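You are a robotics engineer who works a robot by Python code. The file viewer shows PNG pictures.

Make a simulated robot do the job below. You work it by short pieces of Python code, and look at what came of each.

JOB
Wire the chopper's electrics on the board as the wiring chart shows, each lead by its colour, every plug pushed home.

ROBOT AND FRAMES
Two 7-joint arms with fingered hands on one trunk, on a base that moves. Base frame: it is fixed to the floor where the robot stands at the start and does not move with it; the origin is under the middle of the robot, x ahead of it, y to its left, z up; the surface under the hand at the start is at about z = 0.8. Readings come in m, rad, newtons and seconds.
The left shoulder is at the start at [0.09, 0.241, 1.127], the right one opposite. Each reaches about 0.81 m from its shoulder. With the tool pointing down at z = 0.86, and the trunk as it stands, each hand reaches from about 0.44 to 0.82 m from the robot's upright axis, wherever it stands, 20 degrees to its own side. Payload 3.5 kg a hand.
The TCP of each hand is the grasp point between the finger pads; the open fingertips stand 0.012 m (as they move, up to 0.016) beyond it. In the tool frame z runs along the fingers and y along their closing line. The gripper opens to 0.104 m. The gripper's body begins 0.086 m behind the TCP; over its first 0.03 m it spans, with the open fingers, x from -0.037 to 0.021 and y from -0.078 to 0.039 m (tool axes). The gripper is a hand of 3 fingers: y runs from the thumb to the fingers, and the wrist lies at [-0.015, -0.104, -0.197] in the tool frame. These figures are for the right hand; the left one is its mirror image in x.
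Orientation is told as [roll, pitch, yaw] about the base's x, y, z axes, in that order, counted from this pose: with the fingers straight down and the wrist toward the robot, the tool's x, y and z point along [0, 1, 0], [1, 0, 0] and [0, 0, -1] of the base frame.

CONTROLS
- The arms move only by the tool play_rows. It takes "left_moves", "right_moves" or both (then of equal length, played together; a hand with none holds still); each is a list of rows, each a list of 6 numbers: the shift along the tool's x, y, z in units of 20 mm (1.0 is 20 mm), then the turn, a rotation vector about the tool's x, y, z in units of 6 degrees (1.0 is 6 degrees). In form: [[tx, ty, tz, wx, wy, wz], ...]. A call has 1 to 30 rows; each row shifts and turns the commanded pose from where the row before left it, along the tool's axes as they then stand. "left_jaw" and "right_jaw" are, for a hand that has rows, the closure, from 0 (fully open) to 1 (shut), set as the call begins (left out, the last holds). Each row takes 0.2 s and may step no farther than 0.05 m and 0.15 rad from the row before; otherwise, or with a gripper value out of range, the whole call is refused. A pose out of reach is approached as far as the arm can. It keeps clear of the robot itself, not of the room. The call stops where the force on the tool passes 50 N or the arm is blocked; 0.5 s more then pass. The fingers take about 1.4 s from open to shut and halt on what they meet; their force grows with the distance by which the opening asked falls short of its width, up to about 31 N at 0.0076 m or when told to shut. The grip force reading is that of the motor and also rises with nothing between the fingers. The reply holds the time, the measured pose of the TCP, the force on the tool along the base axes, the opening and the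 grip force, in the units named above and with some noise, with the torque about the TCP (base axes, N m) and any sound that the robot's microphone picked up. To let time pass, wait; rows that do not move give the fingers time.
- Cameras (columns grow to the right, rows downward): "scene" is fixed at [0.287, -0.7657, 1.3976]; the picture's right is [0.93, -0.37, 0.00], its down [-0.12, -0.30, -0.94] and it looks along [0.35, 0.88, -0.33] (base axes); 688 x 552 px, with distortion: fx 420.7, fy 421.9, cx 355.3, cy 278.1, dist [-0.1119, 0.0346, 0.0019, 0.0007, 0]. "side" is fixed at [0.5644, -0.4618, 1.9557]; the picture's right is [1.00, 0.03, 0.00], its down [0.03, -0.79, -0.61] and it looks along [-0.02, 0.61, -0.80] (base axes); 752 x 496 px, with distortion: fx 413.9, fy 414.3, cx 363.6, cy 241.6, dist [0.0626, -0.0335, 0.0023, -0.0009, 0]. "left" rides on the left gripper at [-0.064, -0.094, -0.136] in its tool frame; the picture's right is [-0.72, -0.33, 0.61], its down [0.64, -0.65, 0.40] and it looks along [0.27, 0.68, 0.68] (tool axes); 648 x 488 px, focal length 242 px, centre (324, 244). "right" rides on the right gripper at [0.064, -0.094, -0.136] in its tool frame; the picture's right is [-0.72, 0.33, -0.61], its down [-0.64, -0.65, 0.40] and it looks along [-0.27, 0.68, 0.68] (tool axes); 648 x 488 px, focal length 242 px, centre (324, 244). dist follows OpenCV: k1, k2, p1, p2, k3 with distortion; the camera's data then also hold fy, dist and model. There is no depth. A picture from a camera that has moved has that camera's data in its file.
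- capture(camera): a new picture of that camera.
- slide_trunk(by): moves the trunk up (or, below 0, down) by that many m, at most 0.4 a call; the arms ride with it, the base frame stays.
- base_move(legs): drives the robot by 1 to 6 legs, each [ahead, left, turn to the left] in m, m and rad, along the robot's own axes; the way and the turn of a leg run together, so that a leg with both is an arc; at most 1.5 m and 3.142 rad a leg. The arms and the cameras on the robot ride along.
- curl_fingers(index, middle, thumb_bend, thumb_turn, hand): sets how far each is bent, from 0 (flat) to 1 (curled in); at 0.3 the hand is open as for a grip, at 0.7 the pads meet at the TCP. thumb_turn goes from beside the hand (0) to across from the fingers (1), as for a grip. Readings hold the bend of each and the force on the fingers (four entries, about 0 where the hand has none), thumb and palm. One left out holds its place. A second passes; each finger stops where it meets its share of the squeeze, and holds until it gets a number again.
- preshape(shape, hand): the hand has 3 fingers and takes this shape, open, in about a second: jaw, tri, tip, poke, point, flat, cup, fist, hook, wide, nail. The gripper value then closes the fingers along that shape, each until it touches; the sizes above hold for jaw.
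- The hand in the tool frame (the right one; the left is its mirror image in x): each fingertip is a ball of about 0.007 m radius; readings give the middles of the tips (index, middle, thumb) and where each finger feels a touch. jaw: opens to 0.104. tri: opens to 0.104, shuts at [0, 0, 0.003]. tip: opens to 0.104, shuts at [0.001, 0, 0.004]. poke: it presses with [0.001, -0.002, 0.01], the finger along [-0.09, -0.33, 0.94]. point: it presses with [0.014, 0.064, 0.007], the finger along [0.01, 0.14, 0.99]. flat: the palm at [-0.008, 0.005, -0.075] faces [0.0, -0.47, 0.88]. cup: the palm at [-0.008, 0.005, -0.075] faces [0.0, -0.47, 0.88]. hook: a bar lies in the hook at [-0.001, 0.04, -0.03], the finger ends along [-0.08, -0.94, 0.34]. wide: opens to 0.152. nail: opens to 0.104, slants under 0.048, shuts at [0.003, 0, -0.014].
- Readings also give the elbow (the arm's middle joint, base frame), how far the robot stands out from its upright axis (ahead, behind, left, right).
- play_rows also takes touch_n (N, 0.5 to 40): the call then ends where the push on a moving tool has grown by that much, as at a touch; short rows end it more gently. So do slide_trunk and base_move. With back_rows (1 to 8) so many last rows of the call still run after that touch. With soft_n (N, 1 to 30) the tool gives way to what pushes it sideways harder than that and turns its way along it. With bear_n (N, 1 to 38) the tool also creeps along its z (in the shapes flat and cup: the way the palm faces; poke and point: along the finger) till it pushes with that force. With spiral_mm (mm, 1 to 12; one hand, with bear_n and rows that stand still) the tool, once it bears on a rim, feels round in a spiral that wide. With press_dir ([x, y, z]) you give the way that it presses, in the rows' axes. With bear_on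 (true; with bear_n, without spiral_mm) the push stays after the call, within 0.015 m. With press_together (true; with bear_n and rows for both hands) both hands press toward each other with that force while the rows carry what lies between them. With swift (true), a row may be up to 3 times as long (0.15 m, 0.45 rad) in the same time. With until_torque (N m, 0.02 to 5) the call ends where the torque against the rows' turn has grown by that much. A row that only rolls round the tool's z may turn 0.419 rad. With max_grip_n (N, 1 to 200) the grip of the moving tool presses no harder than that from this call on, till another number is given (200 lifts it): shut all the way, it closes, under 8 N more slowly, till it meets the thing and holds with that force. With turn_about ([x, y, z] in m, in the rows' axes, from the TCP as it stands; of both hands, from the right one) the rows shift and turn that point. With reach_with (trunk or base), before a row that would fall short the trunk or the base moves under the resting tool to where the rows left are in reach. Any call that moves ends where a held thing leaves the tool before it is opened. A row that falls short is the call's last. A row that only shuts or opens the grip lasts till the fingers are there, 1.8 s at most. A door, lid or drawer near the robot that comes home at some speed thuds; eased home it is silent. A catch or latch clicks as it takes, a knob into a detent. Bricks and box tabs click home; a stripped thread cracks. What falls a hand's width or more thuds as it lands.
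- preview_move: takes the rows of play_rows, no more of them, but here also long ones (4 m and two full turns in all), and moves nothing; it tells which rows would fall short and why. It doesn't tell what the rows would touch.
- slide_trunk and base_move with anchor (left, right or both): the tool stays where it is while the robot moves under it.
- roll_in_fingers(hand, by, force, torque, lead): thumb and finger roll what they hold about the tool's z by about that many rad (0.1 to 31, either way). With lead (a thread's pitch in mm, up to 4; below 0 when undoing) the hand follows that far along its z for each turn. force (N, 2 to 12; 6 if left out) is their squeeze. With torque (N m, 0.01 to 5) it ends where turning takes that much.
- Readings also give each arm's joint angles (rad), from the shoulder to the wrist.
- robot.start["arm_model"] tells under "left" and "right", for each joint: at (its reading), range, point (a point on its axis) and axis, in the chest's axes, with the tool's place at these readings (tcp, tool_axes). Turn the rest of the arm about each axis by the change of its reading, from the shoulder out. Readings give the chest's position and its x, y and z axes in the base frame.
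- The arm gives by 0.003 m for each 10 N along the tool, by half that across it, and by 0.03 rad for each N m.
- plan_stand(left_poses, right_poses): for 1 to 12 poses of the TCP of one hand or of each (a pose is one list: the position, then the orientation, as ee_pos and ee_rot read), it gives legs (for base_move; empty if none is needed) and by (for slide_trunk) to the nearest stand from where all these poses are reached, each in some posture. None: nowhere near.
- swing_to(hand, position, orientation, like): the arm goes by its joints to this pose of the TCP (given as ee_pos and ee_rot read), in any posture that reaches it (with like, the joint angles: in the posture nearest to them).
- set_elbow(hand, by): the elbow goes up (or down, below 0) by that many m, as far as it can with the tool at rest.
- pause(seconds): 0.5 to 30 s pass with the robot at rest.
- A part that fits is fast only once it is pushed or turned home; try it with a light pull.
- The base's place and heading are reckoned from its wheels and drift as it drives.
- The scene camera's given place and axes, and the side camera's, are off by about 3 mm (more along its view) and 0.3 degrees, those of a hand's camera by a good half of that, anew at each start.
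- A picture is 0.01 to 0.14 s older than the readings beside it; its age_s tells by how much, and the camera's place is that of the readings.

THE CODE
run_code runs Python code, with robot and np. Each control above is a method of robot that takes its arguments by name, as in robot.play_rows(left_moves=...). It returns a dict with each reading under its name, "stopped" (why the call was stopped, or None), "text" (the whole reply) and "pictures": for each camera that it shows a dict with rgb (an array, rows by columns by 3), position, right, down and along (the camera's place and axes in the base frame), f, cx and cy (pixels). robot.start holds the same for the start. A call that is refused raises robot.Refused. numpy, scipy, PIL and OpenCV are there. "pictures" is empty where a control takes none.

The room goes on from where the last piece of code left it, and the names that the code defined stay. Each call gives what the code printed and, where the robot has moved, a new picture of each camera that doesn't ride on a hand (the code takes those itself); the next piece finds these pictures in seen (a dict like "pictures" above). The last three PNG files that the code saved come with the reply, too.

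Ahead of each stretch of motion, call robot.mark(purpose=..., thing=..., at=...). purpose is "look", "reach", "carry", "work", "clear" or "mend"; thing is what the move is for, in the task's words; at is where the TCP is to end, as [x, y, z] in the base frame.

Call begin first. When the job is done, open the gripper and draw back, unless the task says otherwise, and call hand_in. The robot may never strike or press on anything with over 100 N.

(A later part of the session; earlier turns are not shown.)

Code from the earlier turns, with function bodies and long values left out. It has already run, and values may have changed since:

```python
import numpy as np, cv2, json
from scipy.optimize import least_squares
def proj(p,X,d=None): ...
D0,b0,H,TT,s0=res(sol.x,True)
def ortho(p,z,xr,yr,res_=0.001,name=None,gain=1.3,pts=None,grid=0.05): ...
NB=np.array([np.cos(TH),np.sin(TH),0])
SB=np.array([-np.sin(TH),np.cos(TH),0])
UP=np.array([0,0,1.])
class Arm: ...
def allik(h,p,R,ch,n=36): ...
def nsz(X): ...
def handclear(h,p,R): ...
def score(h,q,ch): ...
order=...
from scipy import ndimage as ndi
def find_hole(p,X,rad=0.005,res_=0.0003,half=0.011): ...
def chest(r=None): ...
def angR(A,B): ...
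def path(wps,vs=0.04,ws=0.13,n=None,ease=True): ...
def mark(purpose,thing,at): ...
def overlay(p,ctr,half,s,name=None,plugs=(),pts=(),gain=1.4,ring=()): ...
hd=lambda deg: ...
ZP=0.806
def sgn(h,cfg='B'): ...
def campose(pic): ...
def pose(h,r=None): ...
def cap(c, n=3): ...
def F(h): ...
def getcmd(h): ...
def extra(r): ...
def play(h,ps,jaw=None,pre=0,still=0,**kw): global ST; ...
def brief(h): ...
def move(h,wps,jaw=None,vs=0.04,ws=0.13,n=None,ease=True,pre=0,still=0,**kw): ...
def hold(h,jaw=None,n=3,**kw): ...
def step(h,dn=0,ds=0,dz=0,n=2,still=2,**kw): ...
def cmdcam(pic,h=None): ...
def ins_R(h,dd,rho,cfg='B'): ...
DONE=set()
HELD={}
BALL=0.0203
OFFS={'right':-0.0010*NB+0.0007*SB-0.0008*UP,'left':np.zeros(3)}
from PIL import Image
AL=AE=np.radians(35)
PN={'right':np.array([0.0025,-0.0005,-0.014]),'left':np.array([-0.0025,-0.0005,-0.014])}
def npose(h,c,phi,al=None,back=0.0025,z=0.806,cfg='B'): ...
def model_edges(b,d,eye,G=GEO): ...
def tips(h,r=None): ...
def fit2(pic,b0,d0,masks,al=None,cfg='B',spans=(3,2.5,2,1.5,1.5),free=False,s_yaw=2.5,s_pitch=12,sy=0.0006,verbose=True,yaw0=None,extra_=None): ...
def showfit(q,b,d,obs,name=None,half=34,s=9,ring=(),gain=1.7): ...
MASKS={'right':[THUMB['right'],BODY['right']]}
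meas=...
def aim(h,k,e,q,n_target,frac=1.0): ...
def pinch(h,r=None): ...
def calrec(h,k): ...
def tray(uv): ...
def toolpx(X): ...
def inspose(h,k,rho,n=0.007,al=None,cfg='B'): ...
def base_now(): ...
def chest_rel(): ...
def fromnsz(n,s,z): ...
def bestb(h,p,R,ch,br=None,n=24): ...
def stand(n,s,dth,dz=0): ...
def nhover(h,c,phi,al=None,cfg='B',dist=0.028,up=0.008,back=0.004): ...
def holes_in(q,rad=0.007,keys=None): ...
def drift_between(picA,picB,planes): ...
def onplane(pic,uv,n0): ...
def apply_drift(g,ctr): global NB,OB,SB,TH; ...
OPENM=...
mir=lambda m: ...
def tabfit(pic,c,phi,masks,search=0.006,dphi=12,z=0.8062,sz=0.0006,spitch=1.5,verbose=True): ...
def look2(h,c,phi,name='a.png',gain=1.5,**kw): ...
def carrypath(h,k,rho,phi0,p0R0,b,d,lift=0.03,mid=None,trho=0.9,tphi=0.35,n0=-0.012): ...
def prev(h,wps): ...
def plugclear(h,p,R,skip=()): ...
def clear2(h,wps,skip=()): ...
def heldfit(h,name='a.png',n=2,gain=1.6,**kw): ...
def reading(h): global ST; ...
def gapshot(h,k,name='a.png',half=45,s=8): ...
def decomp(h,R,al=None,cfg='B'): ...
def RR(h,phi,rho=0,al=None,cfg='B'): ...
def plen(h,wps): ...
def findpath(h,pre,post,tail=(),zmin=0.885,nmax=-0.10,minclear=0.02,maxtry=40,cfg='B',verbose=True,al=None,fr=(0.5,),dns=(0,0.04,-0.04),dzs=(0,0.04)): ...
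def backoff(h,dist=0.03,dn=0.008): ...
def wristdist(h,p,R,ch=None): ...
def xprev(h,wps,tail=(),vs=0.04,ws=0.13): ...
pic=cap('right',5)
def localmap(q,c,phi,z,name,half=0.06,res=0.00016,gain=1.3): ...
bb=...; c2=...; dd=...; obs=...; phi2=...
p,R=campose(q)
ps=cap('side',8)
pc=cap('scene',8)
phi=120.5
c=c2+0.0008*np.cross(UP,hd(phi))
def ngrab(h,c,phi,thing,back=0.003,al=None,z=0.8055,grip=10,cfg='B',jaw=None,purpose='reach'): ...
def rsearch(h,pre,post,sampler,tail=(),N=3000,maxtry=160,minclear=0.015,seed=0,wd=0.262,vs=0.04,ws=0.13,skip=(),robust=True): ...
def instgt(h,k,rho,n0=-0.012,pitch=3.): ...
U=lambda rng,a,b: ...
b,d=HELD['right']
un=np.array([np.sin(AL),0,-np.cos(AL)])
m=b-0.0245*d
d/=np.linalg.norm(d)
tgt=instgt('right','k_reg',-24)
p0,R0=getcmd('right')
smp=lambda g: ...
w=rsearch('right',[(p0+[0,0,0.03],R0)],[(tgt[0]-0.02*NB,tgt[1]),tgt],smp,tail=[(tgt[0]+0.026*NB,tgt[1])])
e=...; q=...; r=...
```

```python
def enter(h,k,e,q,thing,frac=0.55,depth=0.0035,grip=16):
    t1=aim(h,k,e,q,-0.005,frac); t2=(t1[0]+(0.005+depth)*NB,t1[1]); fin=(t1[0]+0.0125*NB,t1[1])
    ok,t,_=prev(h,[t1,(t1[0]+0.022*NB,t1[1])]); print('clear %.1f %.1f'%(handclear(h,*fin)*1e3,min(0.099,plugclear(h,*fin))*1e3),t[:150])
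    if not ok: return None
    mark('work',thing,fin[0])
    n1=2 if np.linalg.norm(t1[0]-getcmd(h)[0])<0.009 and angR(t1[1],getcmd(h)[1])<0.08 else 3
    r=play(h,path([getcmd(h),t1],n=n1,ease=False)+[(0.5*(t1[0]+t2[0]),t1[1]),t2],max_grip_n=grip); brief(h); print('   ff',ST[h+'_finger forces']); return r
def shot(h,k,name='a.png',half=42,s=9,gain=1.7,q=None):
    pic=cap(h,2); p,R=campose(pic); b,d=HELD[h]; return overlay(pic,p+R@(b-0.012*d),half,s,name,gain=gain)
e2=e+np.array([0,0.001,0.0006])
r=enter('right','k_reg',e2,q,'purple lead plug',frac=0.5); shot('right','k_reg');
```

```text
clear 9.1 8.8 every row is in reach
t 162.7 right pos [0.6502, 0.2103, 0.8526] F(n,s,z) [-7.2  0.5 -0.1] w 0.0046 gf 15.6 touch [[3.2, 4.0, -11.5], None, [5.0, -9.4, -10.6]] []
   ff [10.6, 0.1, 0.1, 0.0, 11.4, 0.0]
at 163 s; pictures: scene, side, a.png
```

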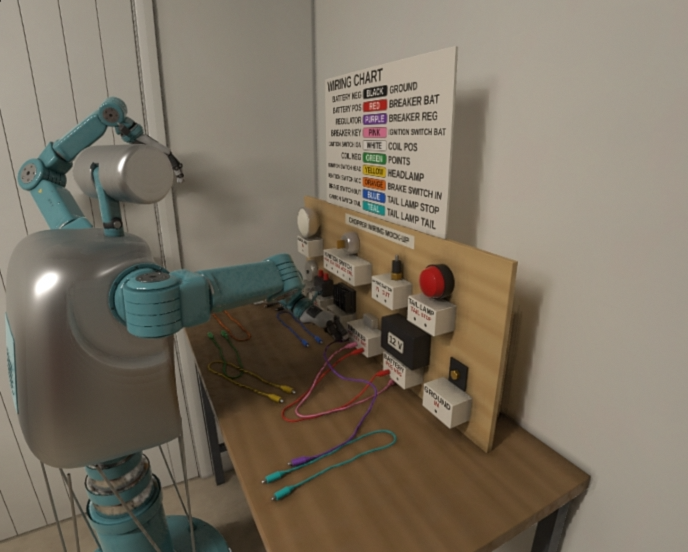

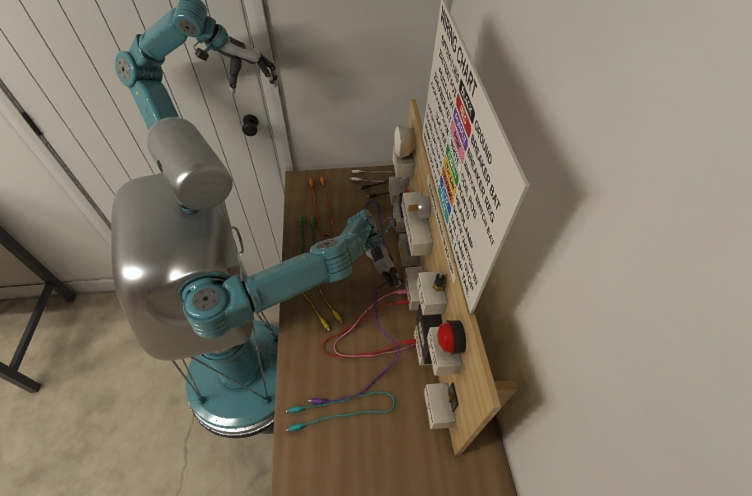

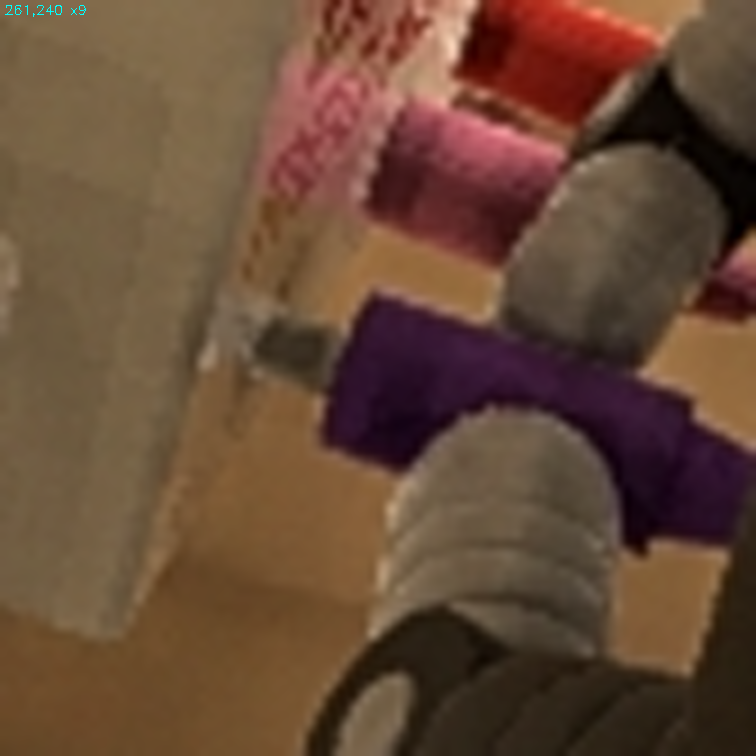

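```python
def snapped(r): return any('snap' in l or 'click' in l for l in extra(r))
def push(h,k,dn=0.011,ds=0.,dz=0.,grip=24,n=3):
    r=step(h,dn=dn,ds=ds,dz=dz,n=n,still=0,max_grip_n=grip); calrec(h,k); return snapped(r)
def pull(h,k,comp=0.00048):
    f=F(h); r=step(h,dn=comp*(f[0]-3.5),ds=0.0003*f[1],dz=0.0003*f[2],n=2,still=0,max_grip_n=12); calrec(h,k)
    if F(h)[0]>1.5: DONE.add(k)
    return k in DONE
if push('right','k_reg',0.011,0.0003,0.0008): print('held',pull('right','k_reg'))
shot('right','k_reg');
```

```text
t 164.1 right pos [0.6583, 0.2106, 0.8538] F(n,s,z) [-15.1  -2.   -1.5] w 0.0042 gf 24.1 touch [[5.5, 4.1, -7.9], None, [2.6, -8.0, -9.9]] []
{'h': 'right', 'k': 'k_reg', 'cmd': array([-9.9, -0.8,  5.6]), 'meas': array([-16.3,  -2. ,   5.2]), 'F': array([-15.1,  -2. ,  -1.5])}
at 164 s; pictures: scene, side, a.png
```

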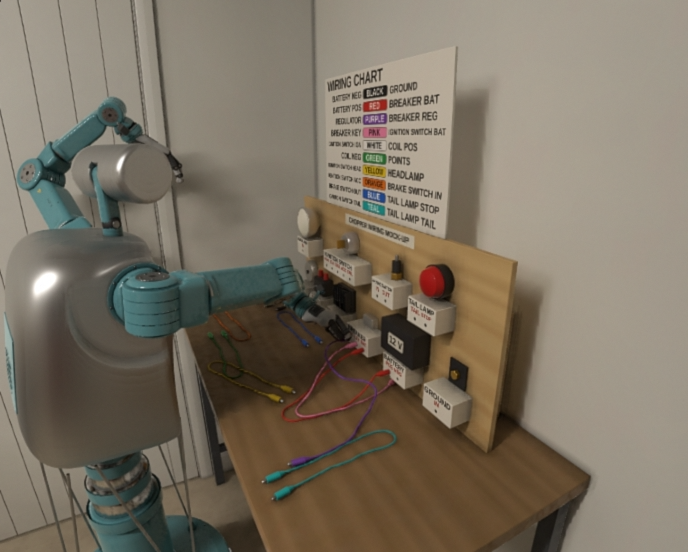

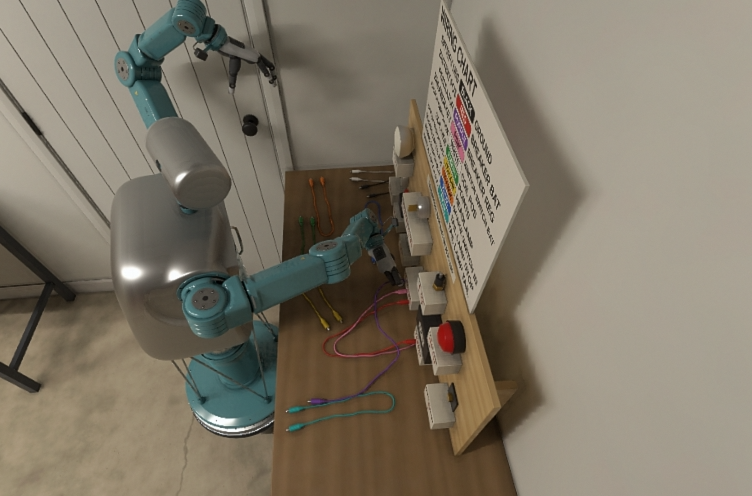

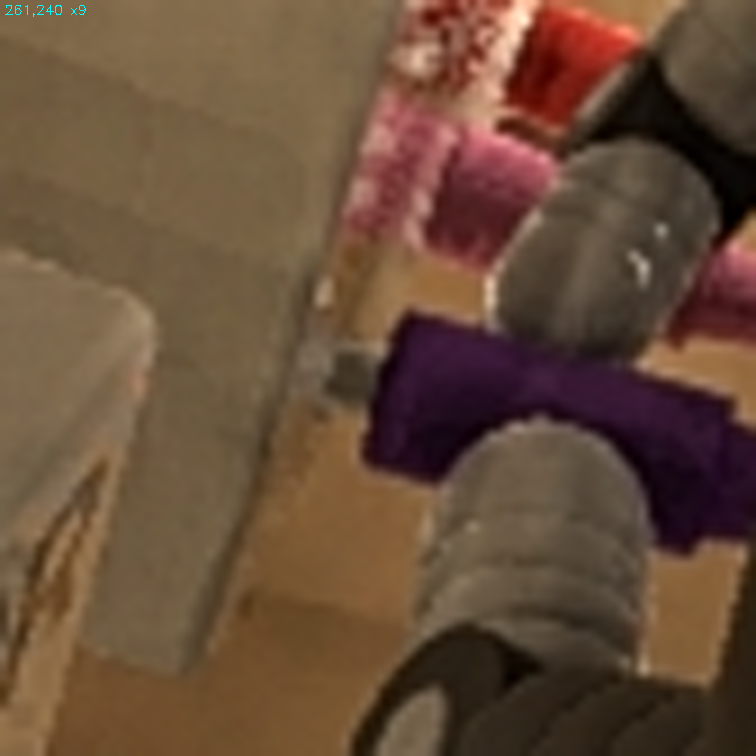

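```python
if push('right','k_reg',0.005,0.0006,0.0,grip=30,n=2): print('held',pull('right','k_reg'))
shot('right','k_reg');
```

```text
t 164.8 right pos [0.6628, 0.2099, 0.8543] F(n,s,z) [-15.7  -5.3  -1. ] w 0.0042 gf 30.1 touch [[2.7, 4.8, -7.2], None, [2.4, -9.0, -10.8]] ['heard: snap']
{'h': 'right', 'k': 'k_reg', 'cmd': array([-6. ,  0. ,  6.2]), 'meas': array([-12. ,  -1.2,   4.2]), 'F': array([-15.7,  -5.3,  -1. ])}
t 165.9 right pos [0.661, 0.2099, 0.8532] F(n,s,z) [ 4.6  0.7 -2.4] w 0.0031 gf 13.4 touch [[2.7, 4.0, -10.1], None, [3.2, -8.4, -10.9]] []
{'h': 'right', 'k': 'k_reg', 'cmd': array([-14.1,  -1.7,   5.2]), 'meas': array([-13.8,  -2.4,   3.9]), 'F': array([ 4.6,  0.7, -2.4])}
held True
at 166 s; pictures: scene, side, a.png
```

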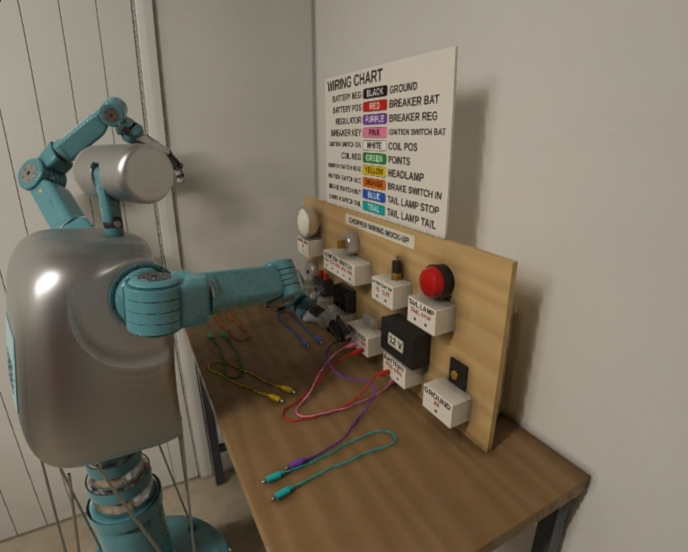

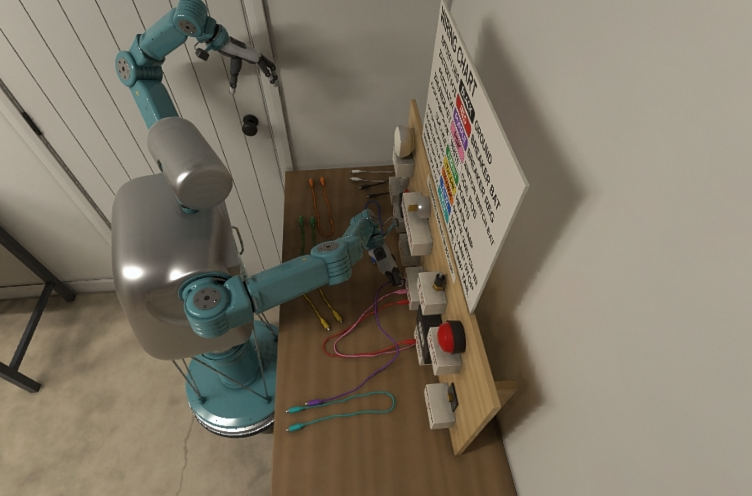

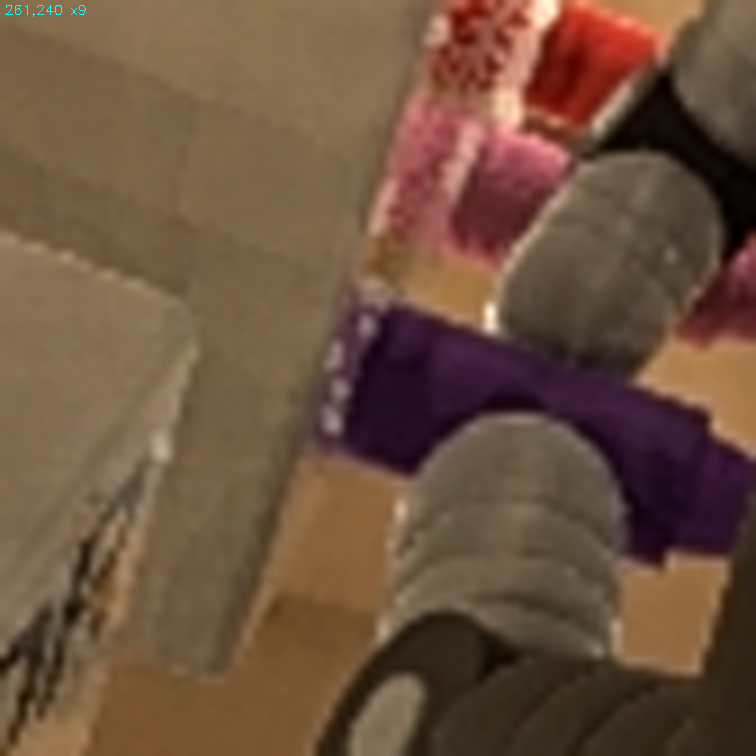

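```python
ps=cap('side',6); pc=cap('scene',6)
a2=ortho(ps,0.804,(0.31,0.75),(-0.26,0.3),0.0006,'b.png',gain=1.7); a3=ortho(pc,0.805,(0.31,0.78),(-0.26,0.3),0.0006,'c.png',gain=1.7)
for ph in(175,190):
    gp=npose('right',(0.415,-0.128),ph); print(ph)
    for q_,e_,_ in allik('right',*gp,chest(),24):
        s=score('right',q_,chest())
        if s>0.03: print(q_.round(2),e_.round(2),round(s,2))
```

```text
175
[ 1.55  0.11  2.02  1.73 -1.71 -1.94 -2.84] [0.5  0.01 1.06] 0.07
[1.55 0.11 2.02 1.73 1.43 1.94 0.3 ] [0.5  0.01 1.06] 0.07
[ 1.71  0.2   2.17  1.73 -1.86 -1.74 -2.79] [ 0.51 -0.01  1.1 ] 0.21
[1.71 0.2  2.17 1.73 1.28 1.74 0.35] [ 0.51 -0.01  1.1 ] 0.27
[ 1.87  0.32  2.31  1.73 -2.02 -1.55 -2.72] [ 0.51 -0.04  1.14] 0.26
[1.87 0.32 2.31 1.73 1.12 1.55 0.42] [ 0.51 -0.04  1.14] 0.26
[ 2.01  0.46  2.43  1.73 -2.2  -1.37 -2.61] [ 0.51 -0.08  1.17] 0.13
[2.01 0.46 2.43 1.73 0.95 1.37 0.53] [ 0.51 -0.08  1.17] 0.13
[-0.99  2.53 -0.6   1.73 -2.4  -1.21 -2.47] [ 0.49 -0.13  1.2 ] 0.04
[-0.99  2.53 -0.6   1.73  0.75  1.21  0.67] [ 0.49 -0.13  1.2 ] 0.04
[-0.86  2.37 -0.5   1.73 -2.63 -1.09 -2.29] [ 0.47 -0.17  1.21] 0.2
[-0.86  2.37 -0.5   1.73  0.51  1.09  0.85] [ 0.47 -0.17  1.21] 0.2
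[-0.73  2.19 -0.43  1.73  0.24  1.02  1.07] [ 0.44 -0.22  1.21] 0.37
[-0.58  2.02 -0.37  1.73 -0.05  1.    1.32] [ 0.41 -0.26  1.2 ] 0.55
[-0.38  1.84 -0.39  1.73  2.8  -1.04 -1.59] [ 0.37 -0.29  1.18] 0.06
[-0.38  1.84 -0.39  1.73 -0.34  1.04  1.55] [ 0.37 -0.29  1.18] 0.73
[ 0.21  1.67 -0.79  1.73  2.54 -1.13 -1.38] [ 0.34 -0.31  1.14] 0.32
[ 0.21  1.67 -0.79  1.73 -0.6   1.13  1.76] [ 0.34 -0.31  1.14] 0.73
[-1.01  1.44  0.61  1.73  2.32 -1.27 -1.21] [ 0.31 -0.32  1.1 ] 0.15
[-1.01  1.44  0.61  1.73 -0.82  1.27  1.93] [ 0.31 -0.32  1.1 ] 0.15
[ 2.14  1.7  -2.53  1.73  2.32 -1.27 -1.21] [ 0.31 -0.32  1.1 ] 0.03
[ 2.14  1.7  -2.53  1.73 -0.82  1.27  1.93] [ 0.31 -0.32  1.1 ] 0.03
[-0.58  1.27  0.37  1.73  2.13 -1.43 -1.08] [ 0.28 -0.32  1.06] 0.57
[-0.58  1.27  0.37  1.73 -1.01  1.43  2.06] [ 0.28 -0.32  1.06] 0.57
[-0.4   1.09  0.38  1.73  1.96 -1.61 -0.99] [ 0.26 -0.31  1.01] 0.39
[-0.4   1.09  0.38  1.73 -1.18  1.61  2.15] [ 0.26 -0.31  1.01] 0.39
[-0.26  0.91  0.44  1.73  1.81 -1.81 -0.93] [ 0.25 -0.29  0.96] 0.2
[-0.26  0.91  0.44  1.73 -1.33  1.81  2.22] [ 0.25 -0.29  0.96] 0.2
190
[ 1.6   0.04  2.04  1.7  -1.86 -1.82 -2.94] [0.5  0.04 1.07] 0.06
[1.6  0.04 2.04 1.7  1.28 1.82 0.2 ] [0.5  0.04 1.07] 0.19
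[ 1.76  0.14  2.21  1.7  -2.01 -1.63 -2.87] [0.51 0.01 1.11] 0.13
[1.76 0.14 2.21 1.7  1.13 1.63 0.27] [0.51 0.01 1.11] 0.36
[ 1.9   0.26  2.36  1.7  -2.18 -1.45 -2.77] [ 0.51 -0.02  1.15] 0.2
[1.9  0.26 2.36 1.7  0.96 1.45 0.38] [ 0.51 -0.02  1.15] 0.2
[ 2.03  0.41  2.5   1.7  -2.37 -1.3  -2.63] [ 0.51 -0.07  1.18] 0.07
[2.03 0.41 2.5  1.7  0.77 1.3  0.51] [ 0.51 -0.07  1.18] 0.07
[-0.89  2.41 -0.4   1.7   0.3   1.09  0.89] [ 0.48 -0.16  1.21] 0.16
[-0.79  2.23 -0.29  1.7   0.02  1.06  1.11] [ 0.45 -0.2   1.21] 0.34
[-0.71  2.04 -0.17  1.7  -0.25  1.08  1.34] [ 0.42 -0.24  1.19] 0.44
[-0.66  1.86 -0.04  1.7   2.63 -1.16 -1.59] [ 0.39 -0.28  1.17] 0.23
[-0.66  1.86 -0.04  1.7  -0.51  1.16  1.55] [ 0.39 -0.28  1.17] 0.49
[-0.75  1.67  0.23  1.7   2.4  -1.28 -1.41] [ 0.36 -0.3   1.13] 0.4
[-0.75  1.67  0.23  1.7  -0.74  1.28  1.73] [ 0.36 -0.3   1.13] 0.4
[-0.13  1.47 -0.21  1.7   2.21 -1.43 -1.27] [ 0.33 -0.31  1.09] 0.58
[-0.13  1.47 -0.21  1.7  -0.93  1.43  1.87] [ 0.33 -0.31  1.09] 0.58
[-0.21  1.28  0.05  1.7   2.04 -1.6  -1.16] [ 0.31 -0.31  1.04] 0.41
[-0.21  1.28  0.05  1.7  -1.1   1.6   1.98] [ 0.31 -0.31  1.04] 0.41
[-0.15  1.09  0.18  1.7   1.88 -1.79 -1.09] [ 0.29 -0.3   1.  ] 0.22
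[-0.15  1.09  0.18  1.7  -1.26  1.79  2.06] [ 0.29 -0.3   1.  ] 0.22
at 166 s; pictures: b.png, c.png
```

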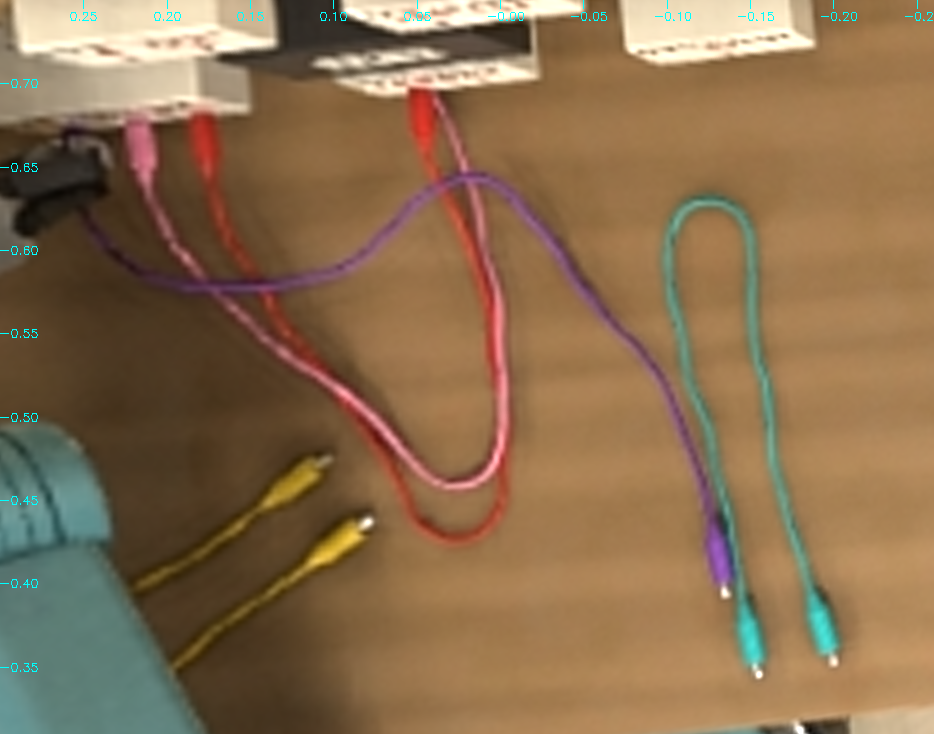

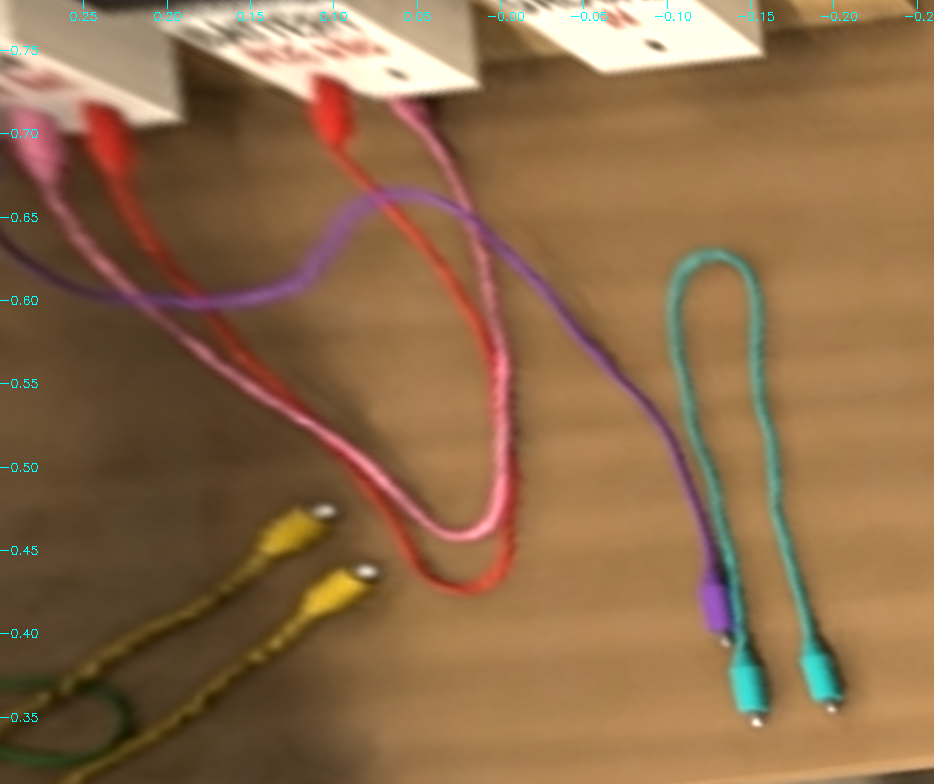

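```python
c=np.array([0.416,-0.131,ZP]); phi=-170.
hv=nhover('right',c,phi,up=0.012); gp=npose('right',c,phi)
smp=lambda g:[(fromnsz(U(g,-0.2,-0.08),U(g,0.06,0.2),U(g,0.89,0.96)),RR('right',U(g,-70,0),U(g,0,50))),(fromnsz(U(g,-0.3,-0.15),U(g,-0.08,0.08),U(g,0.87,0.94)),RR('right',U(g,-155,-80),U(g,0,50)))]
w=rsearch('right',[backoff('right')],[hv],smp,tail=[gp],skip=['k_reg'])
if w:
    print(clear2('right',w,skip=['k_reg'])); mark('reach','purple lead plug',hv[0])
    r=move('right',w,jaw=0.8,pre=1,max_grip_n=10); print(ST['right_joint angles'],ST['right_elbow'])
    c,phi,q=look2('right',c,phi,z=0.8065,sz=0.001,spitch=4)
    Image.fromarray(np.clip(q['rgb']*1.4,0,255).astype('uint8')).resize((1296,976),Image.LANCZOS).save('b.png')
```

```text
try 1 rows 27 [([-0.13, 0.121, 0.901], [-36.0, 0.0]), ([-0.229, 0.047, 0.894], [-83.0, 1.0])]
[(6, 8), (15, 21), (27, 38), (25, 48), (27, 55), (33, 57), (41, 63), (51, 76), (61, 86), (70, 99), (84, 99), (91, 99), (93, 99), (89, 99), (84, 99), (78, 99), (64, 99), (57, 99), (52, 99), (49, 99), (50, 99), (51, 99), (54, 99), (60, 99), (53, 99), (45, 99), (39, 99), (35, 99)]
t 173.7 right pos [0.428, -0.1287, 0.8279] F(n,s,z) [-0.4 -0.5 -0.5] w 0.0212 gf 0.1 touch None []
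[1.862, 1.562, -2.18, 1.702, -0.824, 1.447, 1.868] [0.3466, -0.3067, 1.1167]
plug [ 0.4165 -0.1349  0.8066] phi -171.9 pitch -1.8 n 48 mad 0.25
at 174 s; pictures: scene, side, a.png, b.png
```

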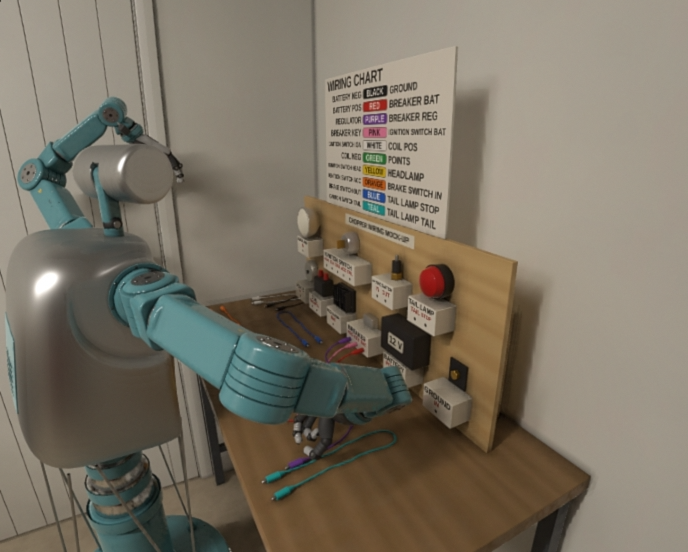

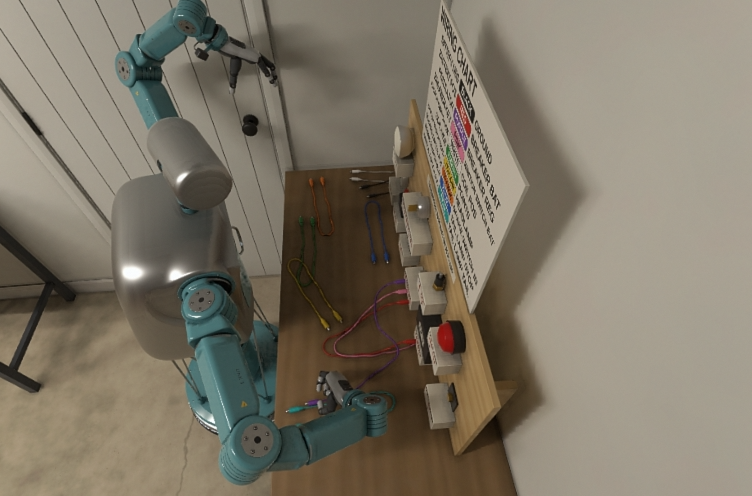

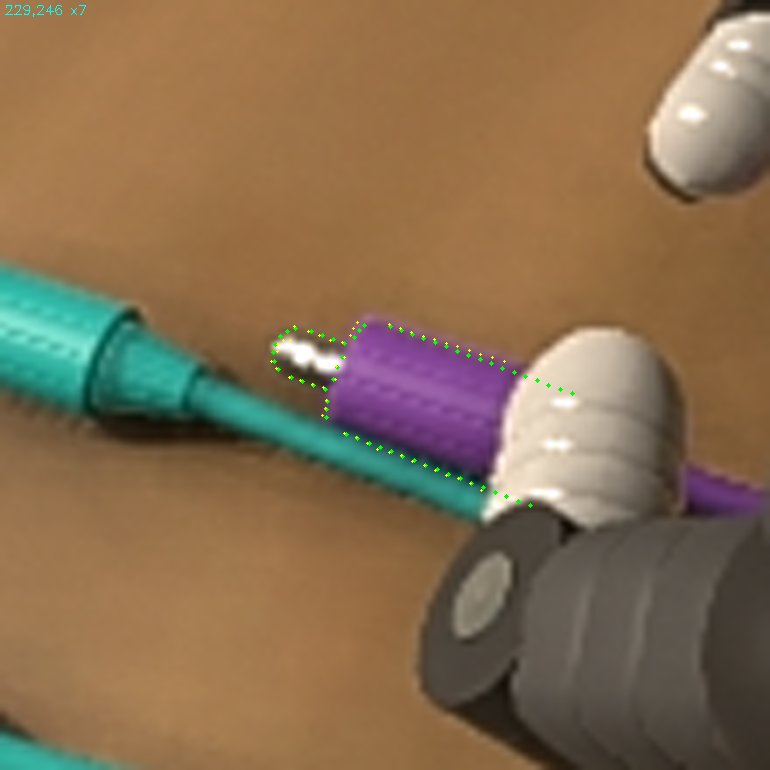

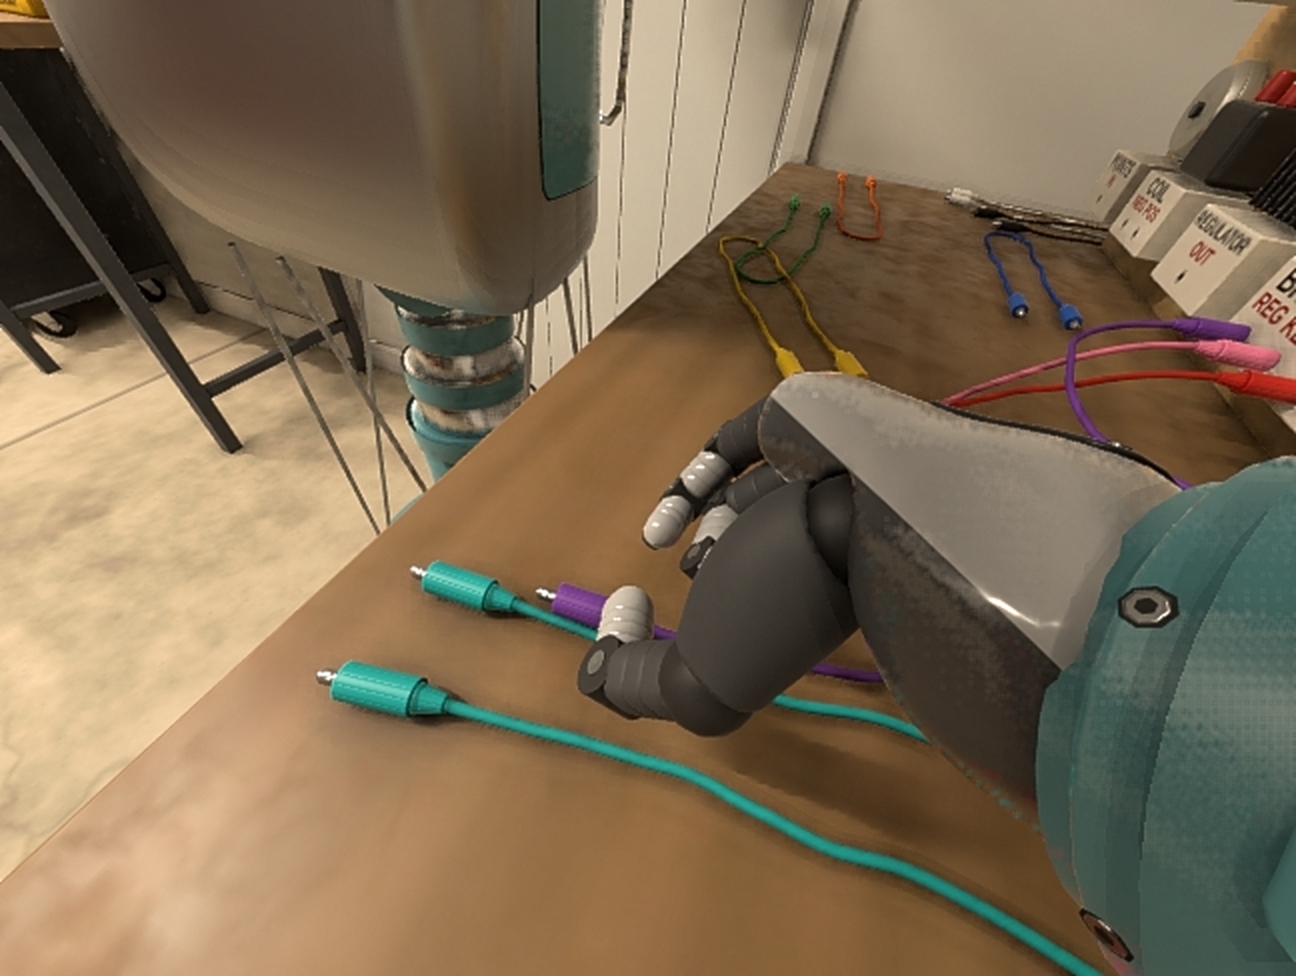

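```python
print(tips('right')); right_=-np.cross(UP,hd(phi)); c=c+0.0004*right_
off=(-tips('right')[2][1]-0.0005)-0.0128; print(off)
r=ngrab('right',c+off*right_,phi,'purple lead plug',z=0.8052,back=0.0035)
b,d=heldfit('right',gain=1.3,spans=(4,3,2.5,2,1.5,1.5))
```

```text
[[ 0.0018  0.0181 -0.013 ]
 [-0.0086 -0.0045 -0.0474]
 [ 0.0017 -0.02   -0.0145]]
0.006699999999999999
t 175.2 right pos [0.4131, -0.127, 0.7961] F(n,s,z) [ 1.8 -2.7  9.5] w 0.0215 gf 0.0 touch [[-2.9, 20.7, -8.8], None, None] []
   ff [0.6, 0.0, 0.0, 0.0, 0.1, 0.1] pinch z 0.8073
t 177.7 right pos [0.4138, -0.1269, 0.7956] F(n,s,z) [ 2.9 -2.7 10. ] w 0.0031 gf 10.2 touch [[8.0, 2.5, -9.0], None, [8.2, -9.8, -8.7]] []
   ff [13.6, 0.1, 0.1, 0.1, 14.2, 0.0] tips [[7.6, 6.8, -11.9], [4.8, -15.2, -15.2]]
ball [23.3 -6.6 -6.9] yaw -7.6 (prior -5.5) pitch 23.0 lever 19.6 u -2.8 dy 0.2 n 31 mad 0.50
at 178 s; pictures: scene, side, a.png
```

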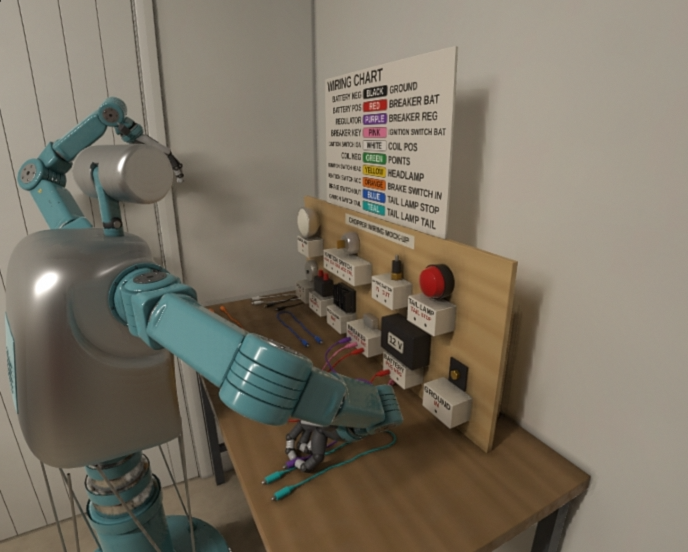

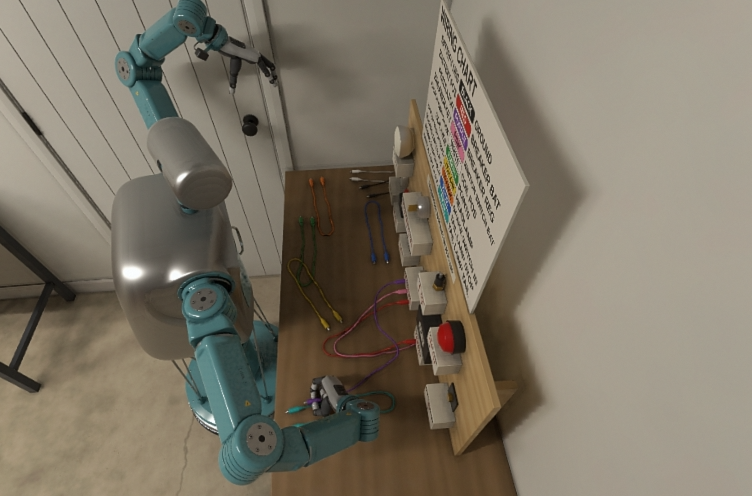

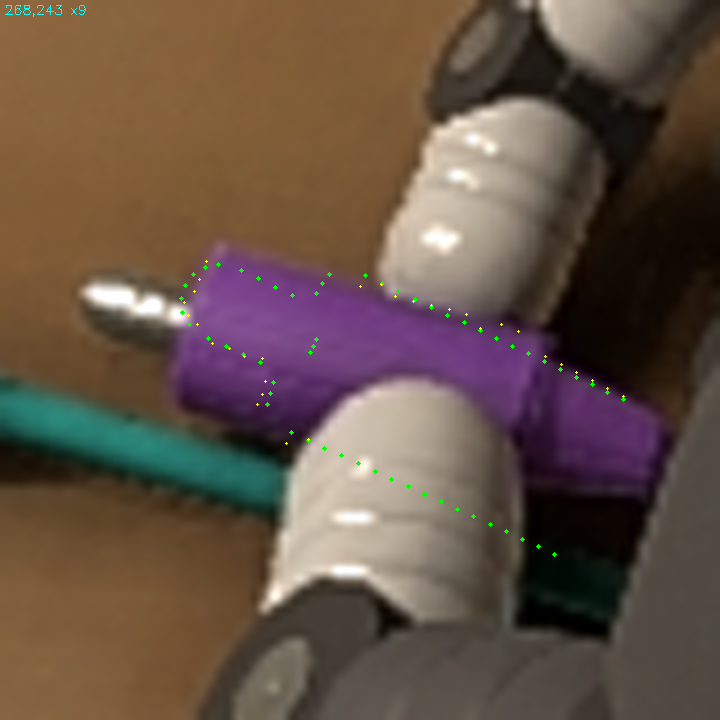

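```python
def coarse_held(pic,b0,d0,masks,al=None,cfg='B',ra=0.009,ru=0.006,rp=24):
    h=pic['cam']; al=AL if al is None else al; p,R=campose(pic); eye=np.array(pic['position']); s=sgn(h,cfg); un=np.array([s*np.sin(al),0,-np.cos(al)])
    img=np.stack([ndi.gaussian_filter(np.sqrt(pic['rgb'][:,:,j].astype(float)+4),0.8) for j in range(3)],2); gx=np.gradient(img,axis=1); gy=np.gradient(img,axis=0)
    M=np.zeros(img.shape[:2],np.uint8); [cv2.fillPoly(M,[np.round(m).astype(np.int32)],1) for m in masks]; gx[M>0]=0; gy[M>0]=0
    P0=pinch(h); lev=(b0-P0)@d0; m0=b0-lev*d0; m0[1]=P0[1]; bs=(-1,)
    for a in np.arange(-rp,rp+1,4):
        d=d0+np.tan(np.radians(a))*un; d/=np.linalg.norm(d); P,N,T=model_edges(p+R@(m0+lev*d),R@d,eye); wt=np.where(T==0,0.5,1.0)
        u0=proj(pic,P); n=proj(pic,P+0.0005*N)-u0; n/=np.linalg.norm(n,axis=1)[:,None]
        for da in np.arange(-ra,ra+1e-6,0.0007):
            for du in np.arange(-ru,ru+1e-6,0.001):
                sh=da*d+du*un; u=np.round(proj(pic,P+R@sh)).astype(int)
                gg=np.linalg.norm(gx[u[:,1],u[:,0]]*n[:,:1]+gy[u[:,1],u[:,0]]*n[:,1:],axis=1); sc=(wt*np.minimum(gg,0.8)).sum()-0.002*a*a
                if sc>bs[0]: bs=(sc,m0+lev*d+sh,d)
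    return bs[1],bs[2]
def heldfit(h,name='a.png',n=2,gain=1.4,coarse=True,**kw):
    pic=cap(h,n); b,d=HELD[h]
    if coarse: b,d=coarse_held(pic,b,d,MASKS[h])
    b,d,obs=fit2(pic,b,d,MASKS[h],spans=(2,1.5,1.5),**kw); HELD[h]=(b,d); showfit(pic,b,d,obs,name,half=44,s=8,gain=gain); return b,d
d=np.array([np.cos(AL),0,np.sin(AL)]); HELD['right']=(np.array([0.005,-0.003,-0.0135])+0.025*d,d)
p0,R0=getcmd('right'); mark('carry','purple lead plug',p0+[0,0,0.03])
r=move('right',[(p0+[0,0,0.03]+0.006*right_,R0)],n=3,ease=False,max_grip_n=10); print(ST['right_finger forces'],(tips('right')[[0,2]]*1e3).round(1).tolist())
b,d=heldfit('right')
```

```text
t 178.8 right pos [0.4112, -0.1217, 0.8212] F(n,s,z) [ 0.1 -0.3  0.6] w 0.0018 gf 4.9 touch [[5.3, 1.3, -10.9], None, [5.1, -10.1, -9.7]] []
[8.3, 0.1, 0.1, 0.0, 7.9, 0.0] [[5.0, 6.8, -12.4], [3.1, -14.8, -14.2]]
ball [23.1 -2.7  8.7] yaw 1.1 (prior -3.4) pitch -6.6 lever 29.4 u -4.0 dy 0.7 n 48 mad 0.47
at 179 s; pictures: scene, side, a.png
```

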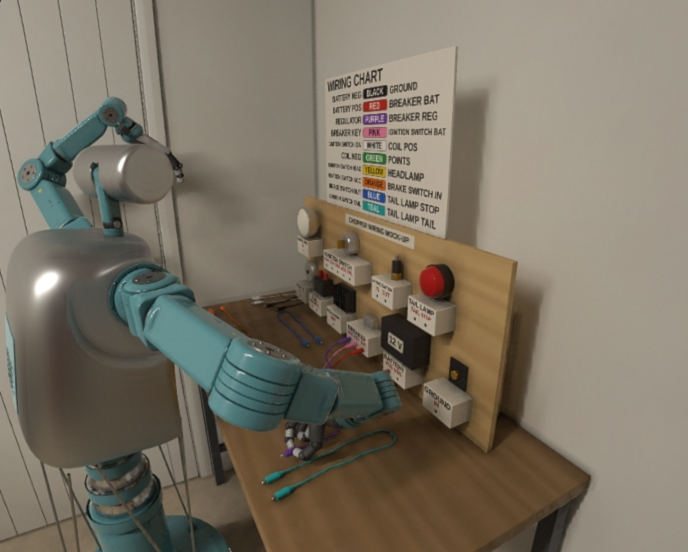

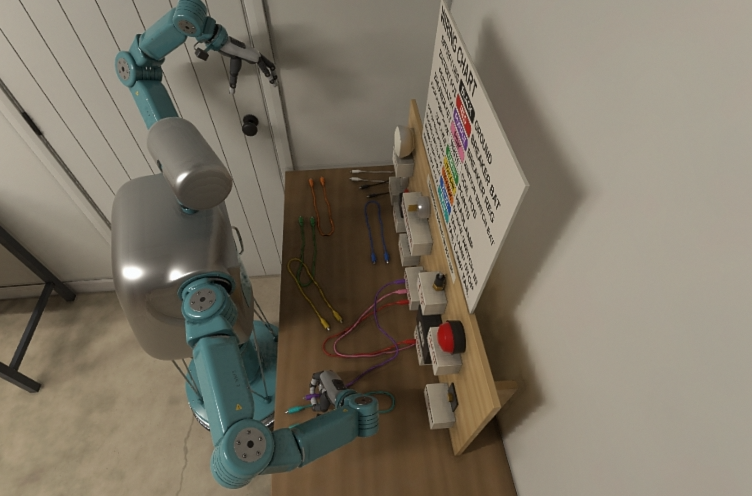

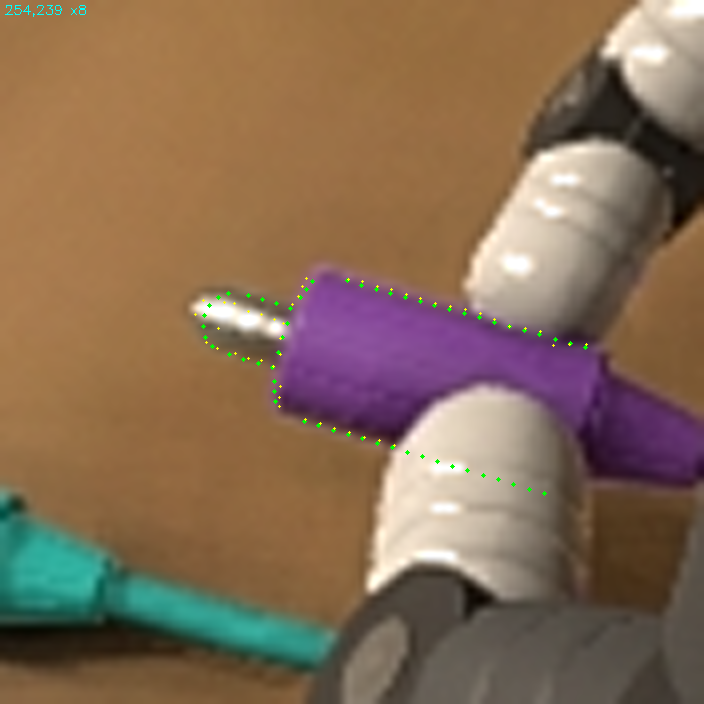

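```python
def locate(pic,k,maxd=0.16,rad=0.007,verbose=True,skip=()):
    """the picture with its place refined by the holes it shows; prior: the commanded pose plus the usual offset, and the reading"""
    h=pic['cam']; q=cmdcam(pic); f=np.array(ST[h+'_ft_force'])
    q['position']=0.6*(q['position']+OFFS[h]+(0.0005*f if np.linalg.norm(f)>2.5 else 0))+0.4*(np.array(pic['position'])+0.5*OFFS[h])
    for a in('right','down','along'): q[a]=pic[a]
    o={}
    for kk in order:
        if kk in skip or kk in DONE or np.linalg.norm(H[kk]-H[k])>maxd: continue
        best_=None
        for dn in(0,-0.0015,0.0015,-0.003,0.003):
            g=find_hole(q,H[kk]+dn*NB,rad=rad)
            if g and g['con']>0.3 and g['uni']<0.6 and g['bg']>35 and (best_ is None or g['uni']<best_['uni']): best_=g
        if best_: o[kk]=best_['uv']
    if not o: 
        if verbose: print('no holes seen')
        return q,o
    def rr(t):
        q2=dict(q); q2['position']=q['position']+t
        return np.concatenate([(proj(q2,H[kk])[0]-uv)/(0.25 if kk==k else 0.4+4*np.linalg.norm(H[kk]-H[k])) for kk,uv in o.items()]+[t/0.001])
    so=least_squares(rr,np.zeros(3),loss='soft_l1',x_scale=1e-3); q['position']=q['position']+so.x
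    if verbose: print('holes',{kk:(uv-proj(q,H[kk])[0]).round(1).tolist() for kk,uv in o.items()},'true-cmd',((nsz(campose(q)[0])-nsz(getcmd(h)[0]))[0]*1e3).round(1))
    return q,o
def meas(h,k,name='a.png',n=2,skip=(),coarse=True,gain=1.6,**kw):
    pic=cap(h,n); q,o=locate(pic,k,skip=skip); p,R=campose(q); b,d=HELD[h]
    if coarse: b,d=coarse_held(q,b,d,MASKS[h],ra=0.005,ru=0.005,rp=20)
    b,d,obs=fit2(q,b,d,MASKS[h],spans=(2,1.5,1.5),**kw); HELD[h]=(b,d)
    e=(nsz(p+R@b)-nsz(H[k]))[0]; print('ball-hole',(e*1e3).round(1),'axis s,z deg',np.degrees((np.array([SB,UP])@R@d)).round(1))
    showfit(q,b,d,obs,name,half=46,s=8,ring=[H[k]],gain=gain); return e,q,o
def settle(h,pitch=5.,u=-3.5,yaw=-2.,al=None):
    """the pose in the hand that a carried plug tends to take"""
    al=AL if al is None else al; b,d=HELD[h]; s=sgn(h,'B'); P0=np.array([s*0.0036,-0.0025,-0.014]); lev=(b-P0)@d
    a=al-np.radians(pitch); d=np.array([s*np.cos(a),np.radians(yaw),np.sin(a)]); d/=np.linalg.norm(d); HELD[h]=(P0+u*1e-3*np.array([s*np.sin(al),0,-np.cos(al)])+lev*d,d)
settle('right',pitch=0)
tgt=instgt('right','reg',40,n0=-0.014)
smp=lambda g:[(fromnsz(U(g,-0.28,-0.18),U(g,-0.1,0.04),U(g,0.9,0.95)),RR('right',U(g,-120,-60),U(g,0,30))),(fromnsz(U(g,-0.2,-0.12),U(g,0.12,0.3),U(g,0.91,0.95)),RR('right',U(g,-40,10),U(g,0,45)))]
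w=rsearch('right',[],[(tgt[0]-0.025*NB+0.004*UP,tgt[1]),tgt],smp,tail=[(tgt[0]+0.03*NB,tgt[1])])
if w:
    mark('carry','purple lead plug',tgt[0]); r=move('right',w,max_grip_n=10); print(ST['right_finger forces'],ST['right_joint angles'])
    e,q,o=meas('right','reg')
```

```text
try 1 rows 27 [([-0.253, 0.031, 0.901], [-109.0, 7.0]), ([-0.141, 0.215, 0.929], [-29.0, 34.0])]
t 184.7 right pos [0.6197, 0.329, 0.8513] F(n,s,z) [-0.2 -0.4  0. ] w 0.0015 gf 4.6 touch [[1.8, 2.1, -6.5], None, [2.6, -9.3, -6.7]] []
[10.2, 0.0, 0.0, 0.0, 11.0, 0.0] [1.831, 0.204, -1.974, 1.552, -1.965, 1.281, 0.586]
holes {'c_pos': [-0.5, -0.4], 'reg': [0.0, -0.0]} true-cmd [-1.2  5.  -1. ]
ball [26.8 -2.5  2.8] yaw 2.7 (prior -0.1) pitch 7.2 lever 28.3 u -3.8 dy 0.2 n 47 mad 0.27 
ball-hole [-14.7   1.5   2. ] axis s,z deg [-8.1  2.4]
at 185 s; pictures: scene, side, a.png
```

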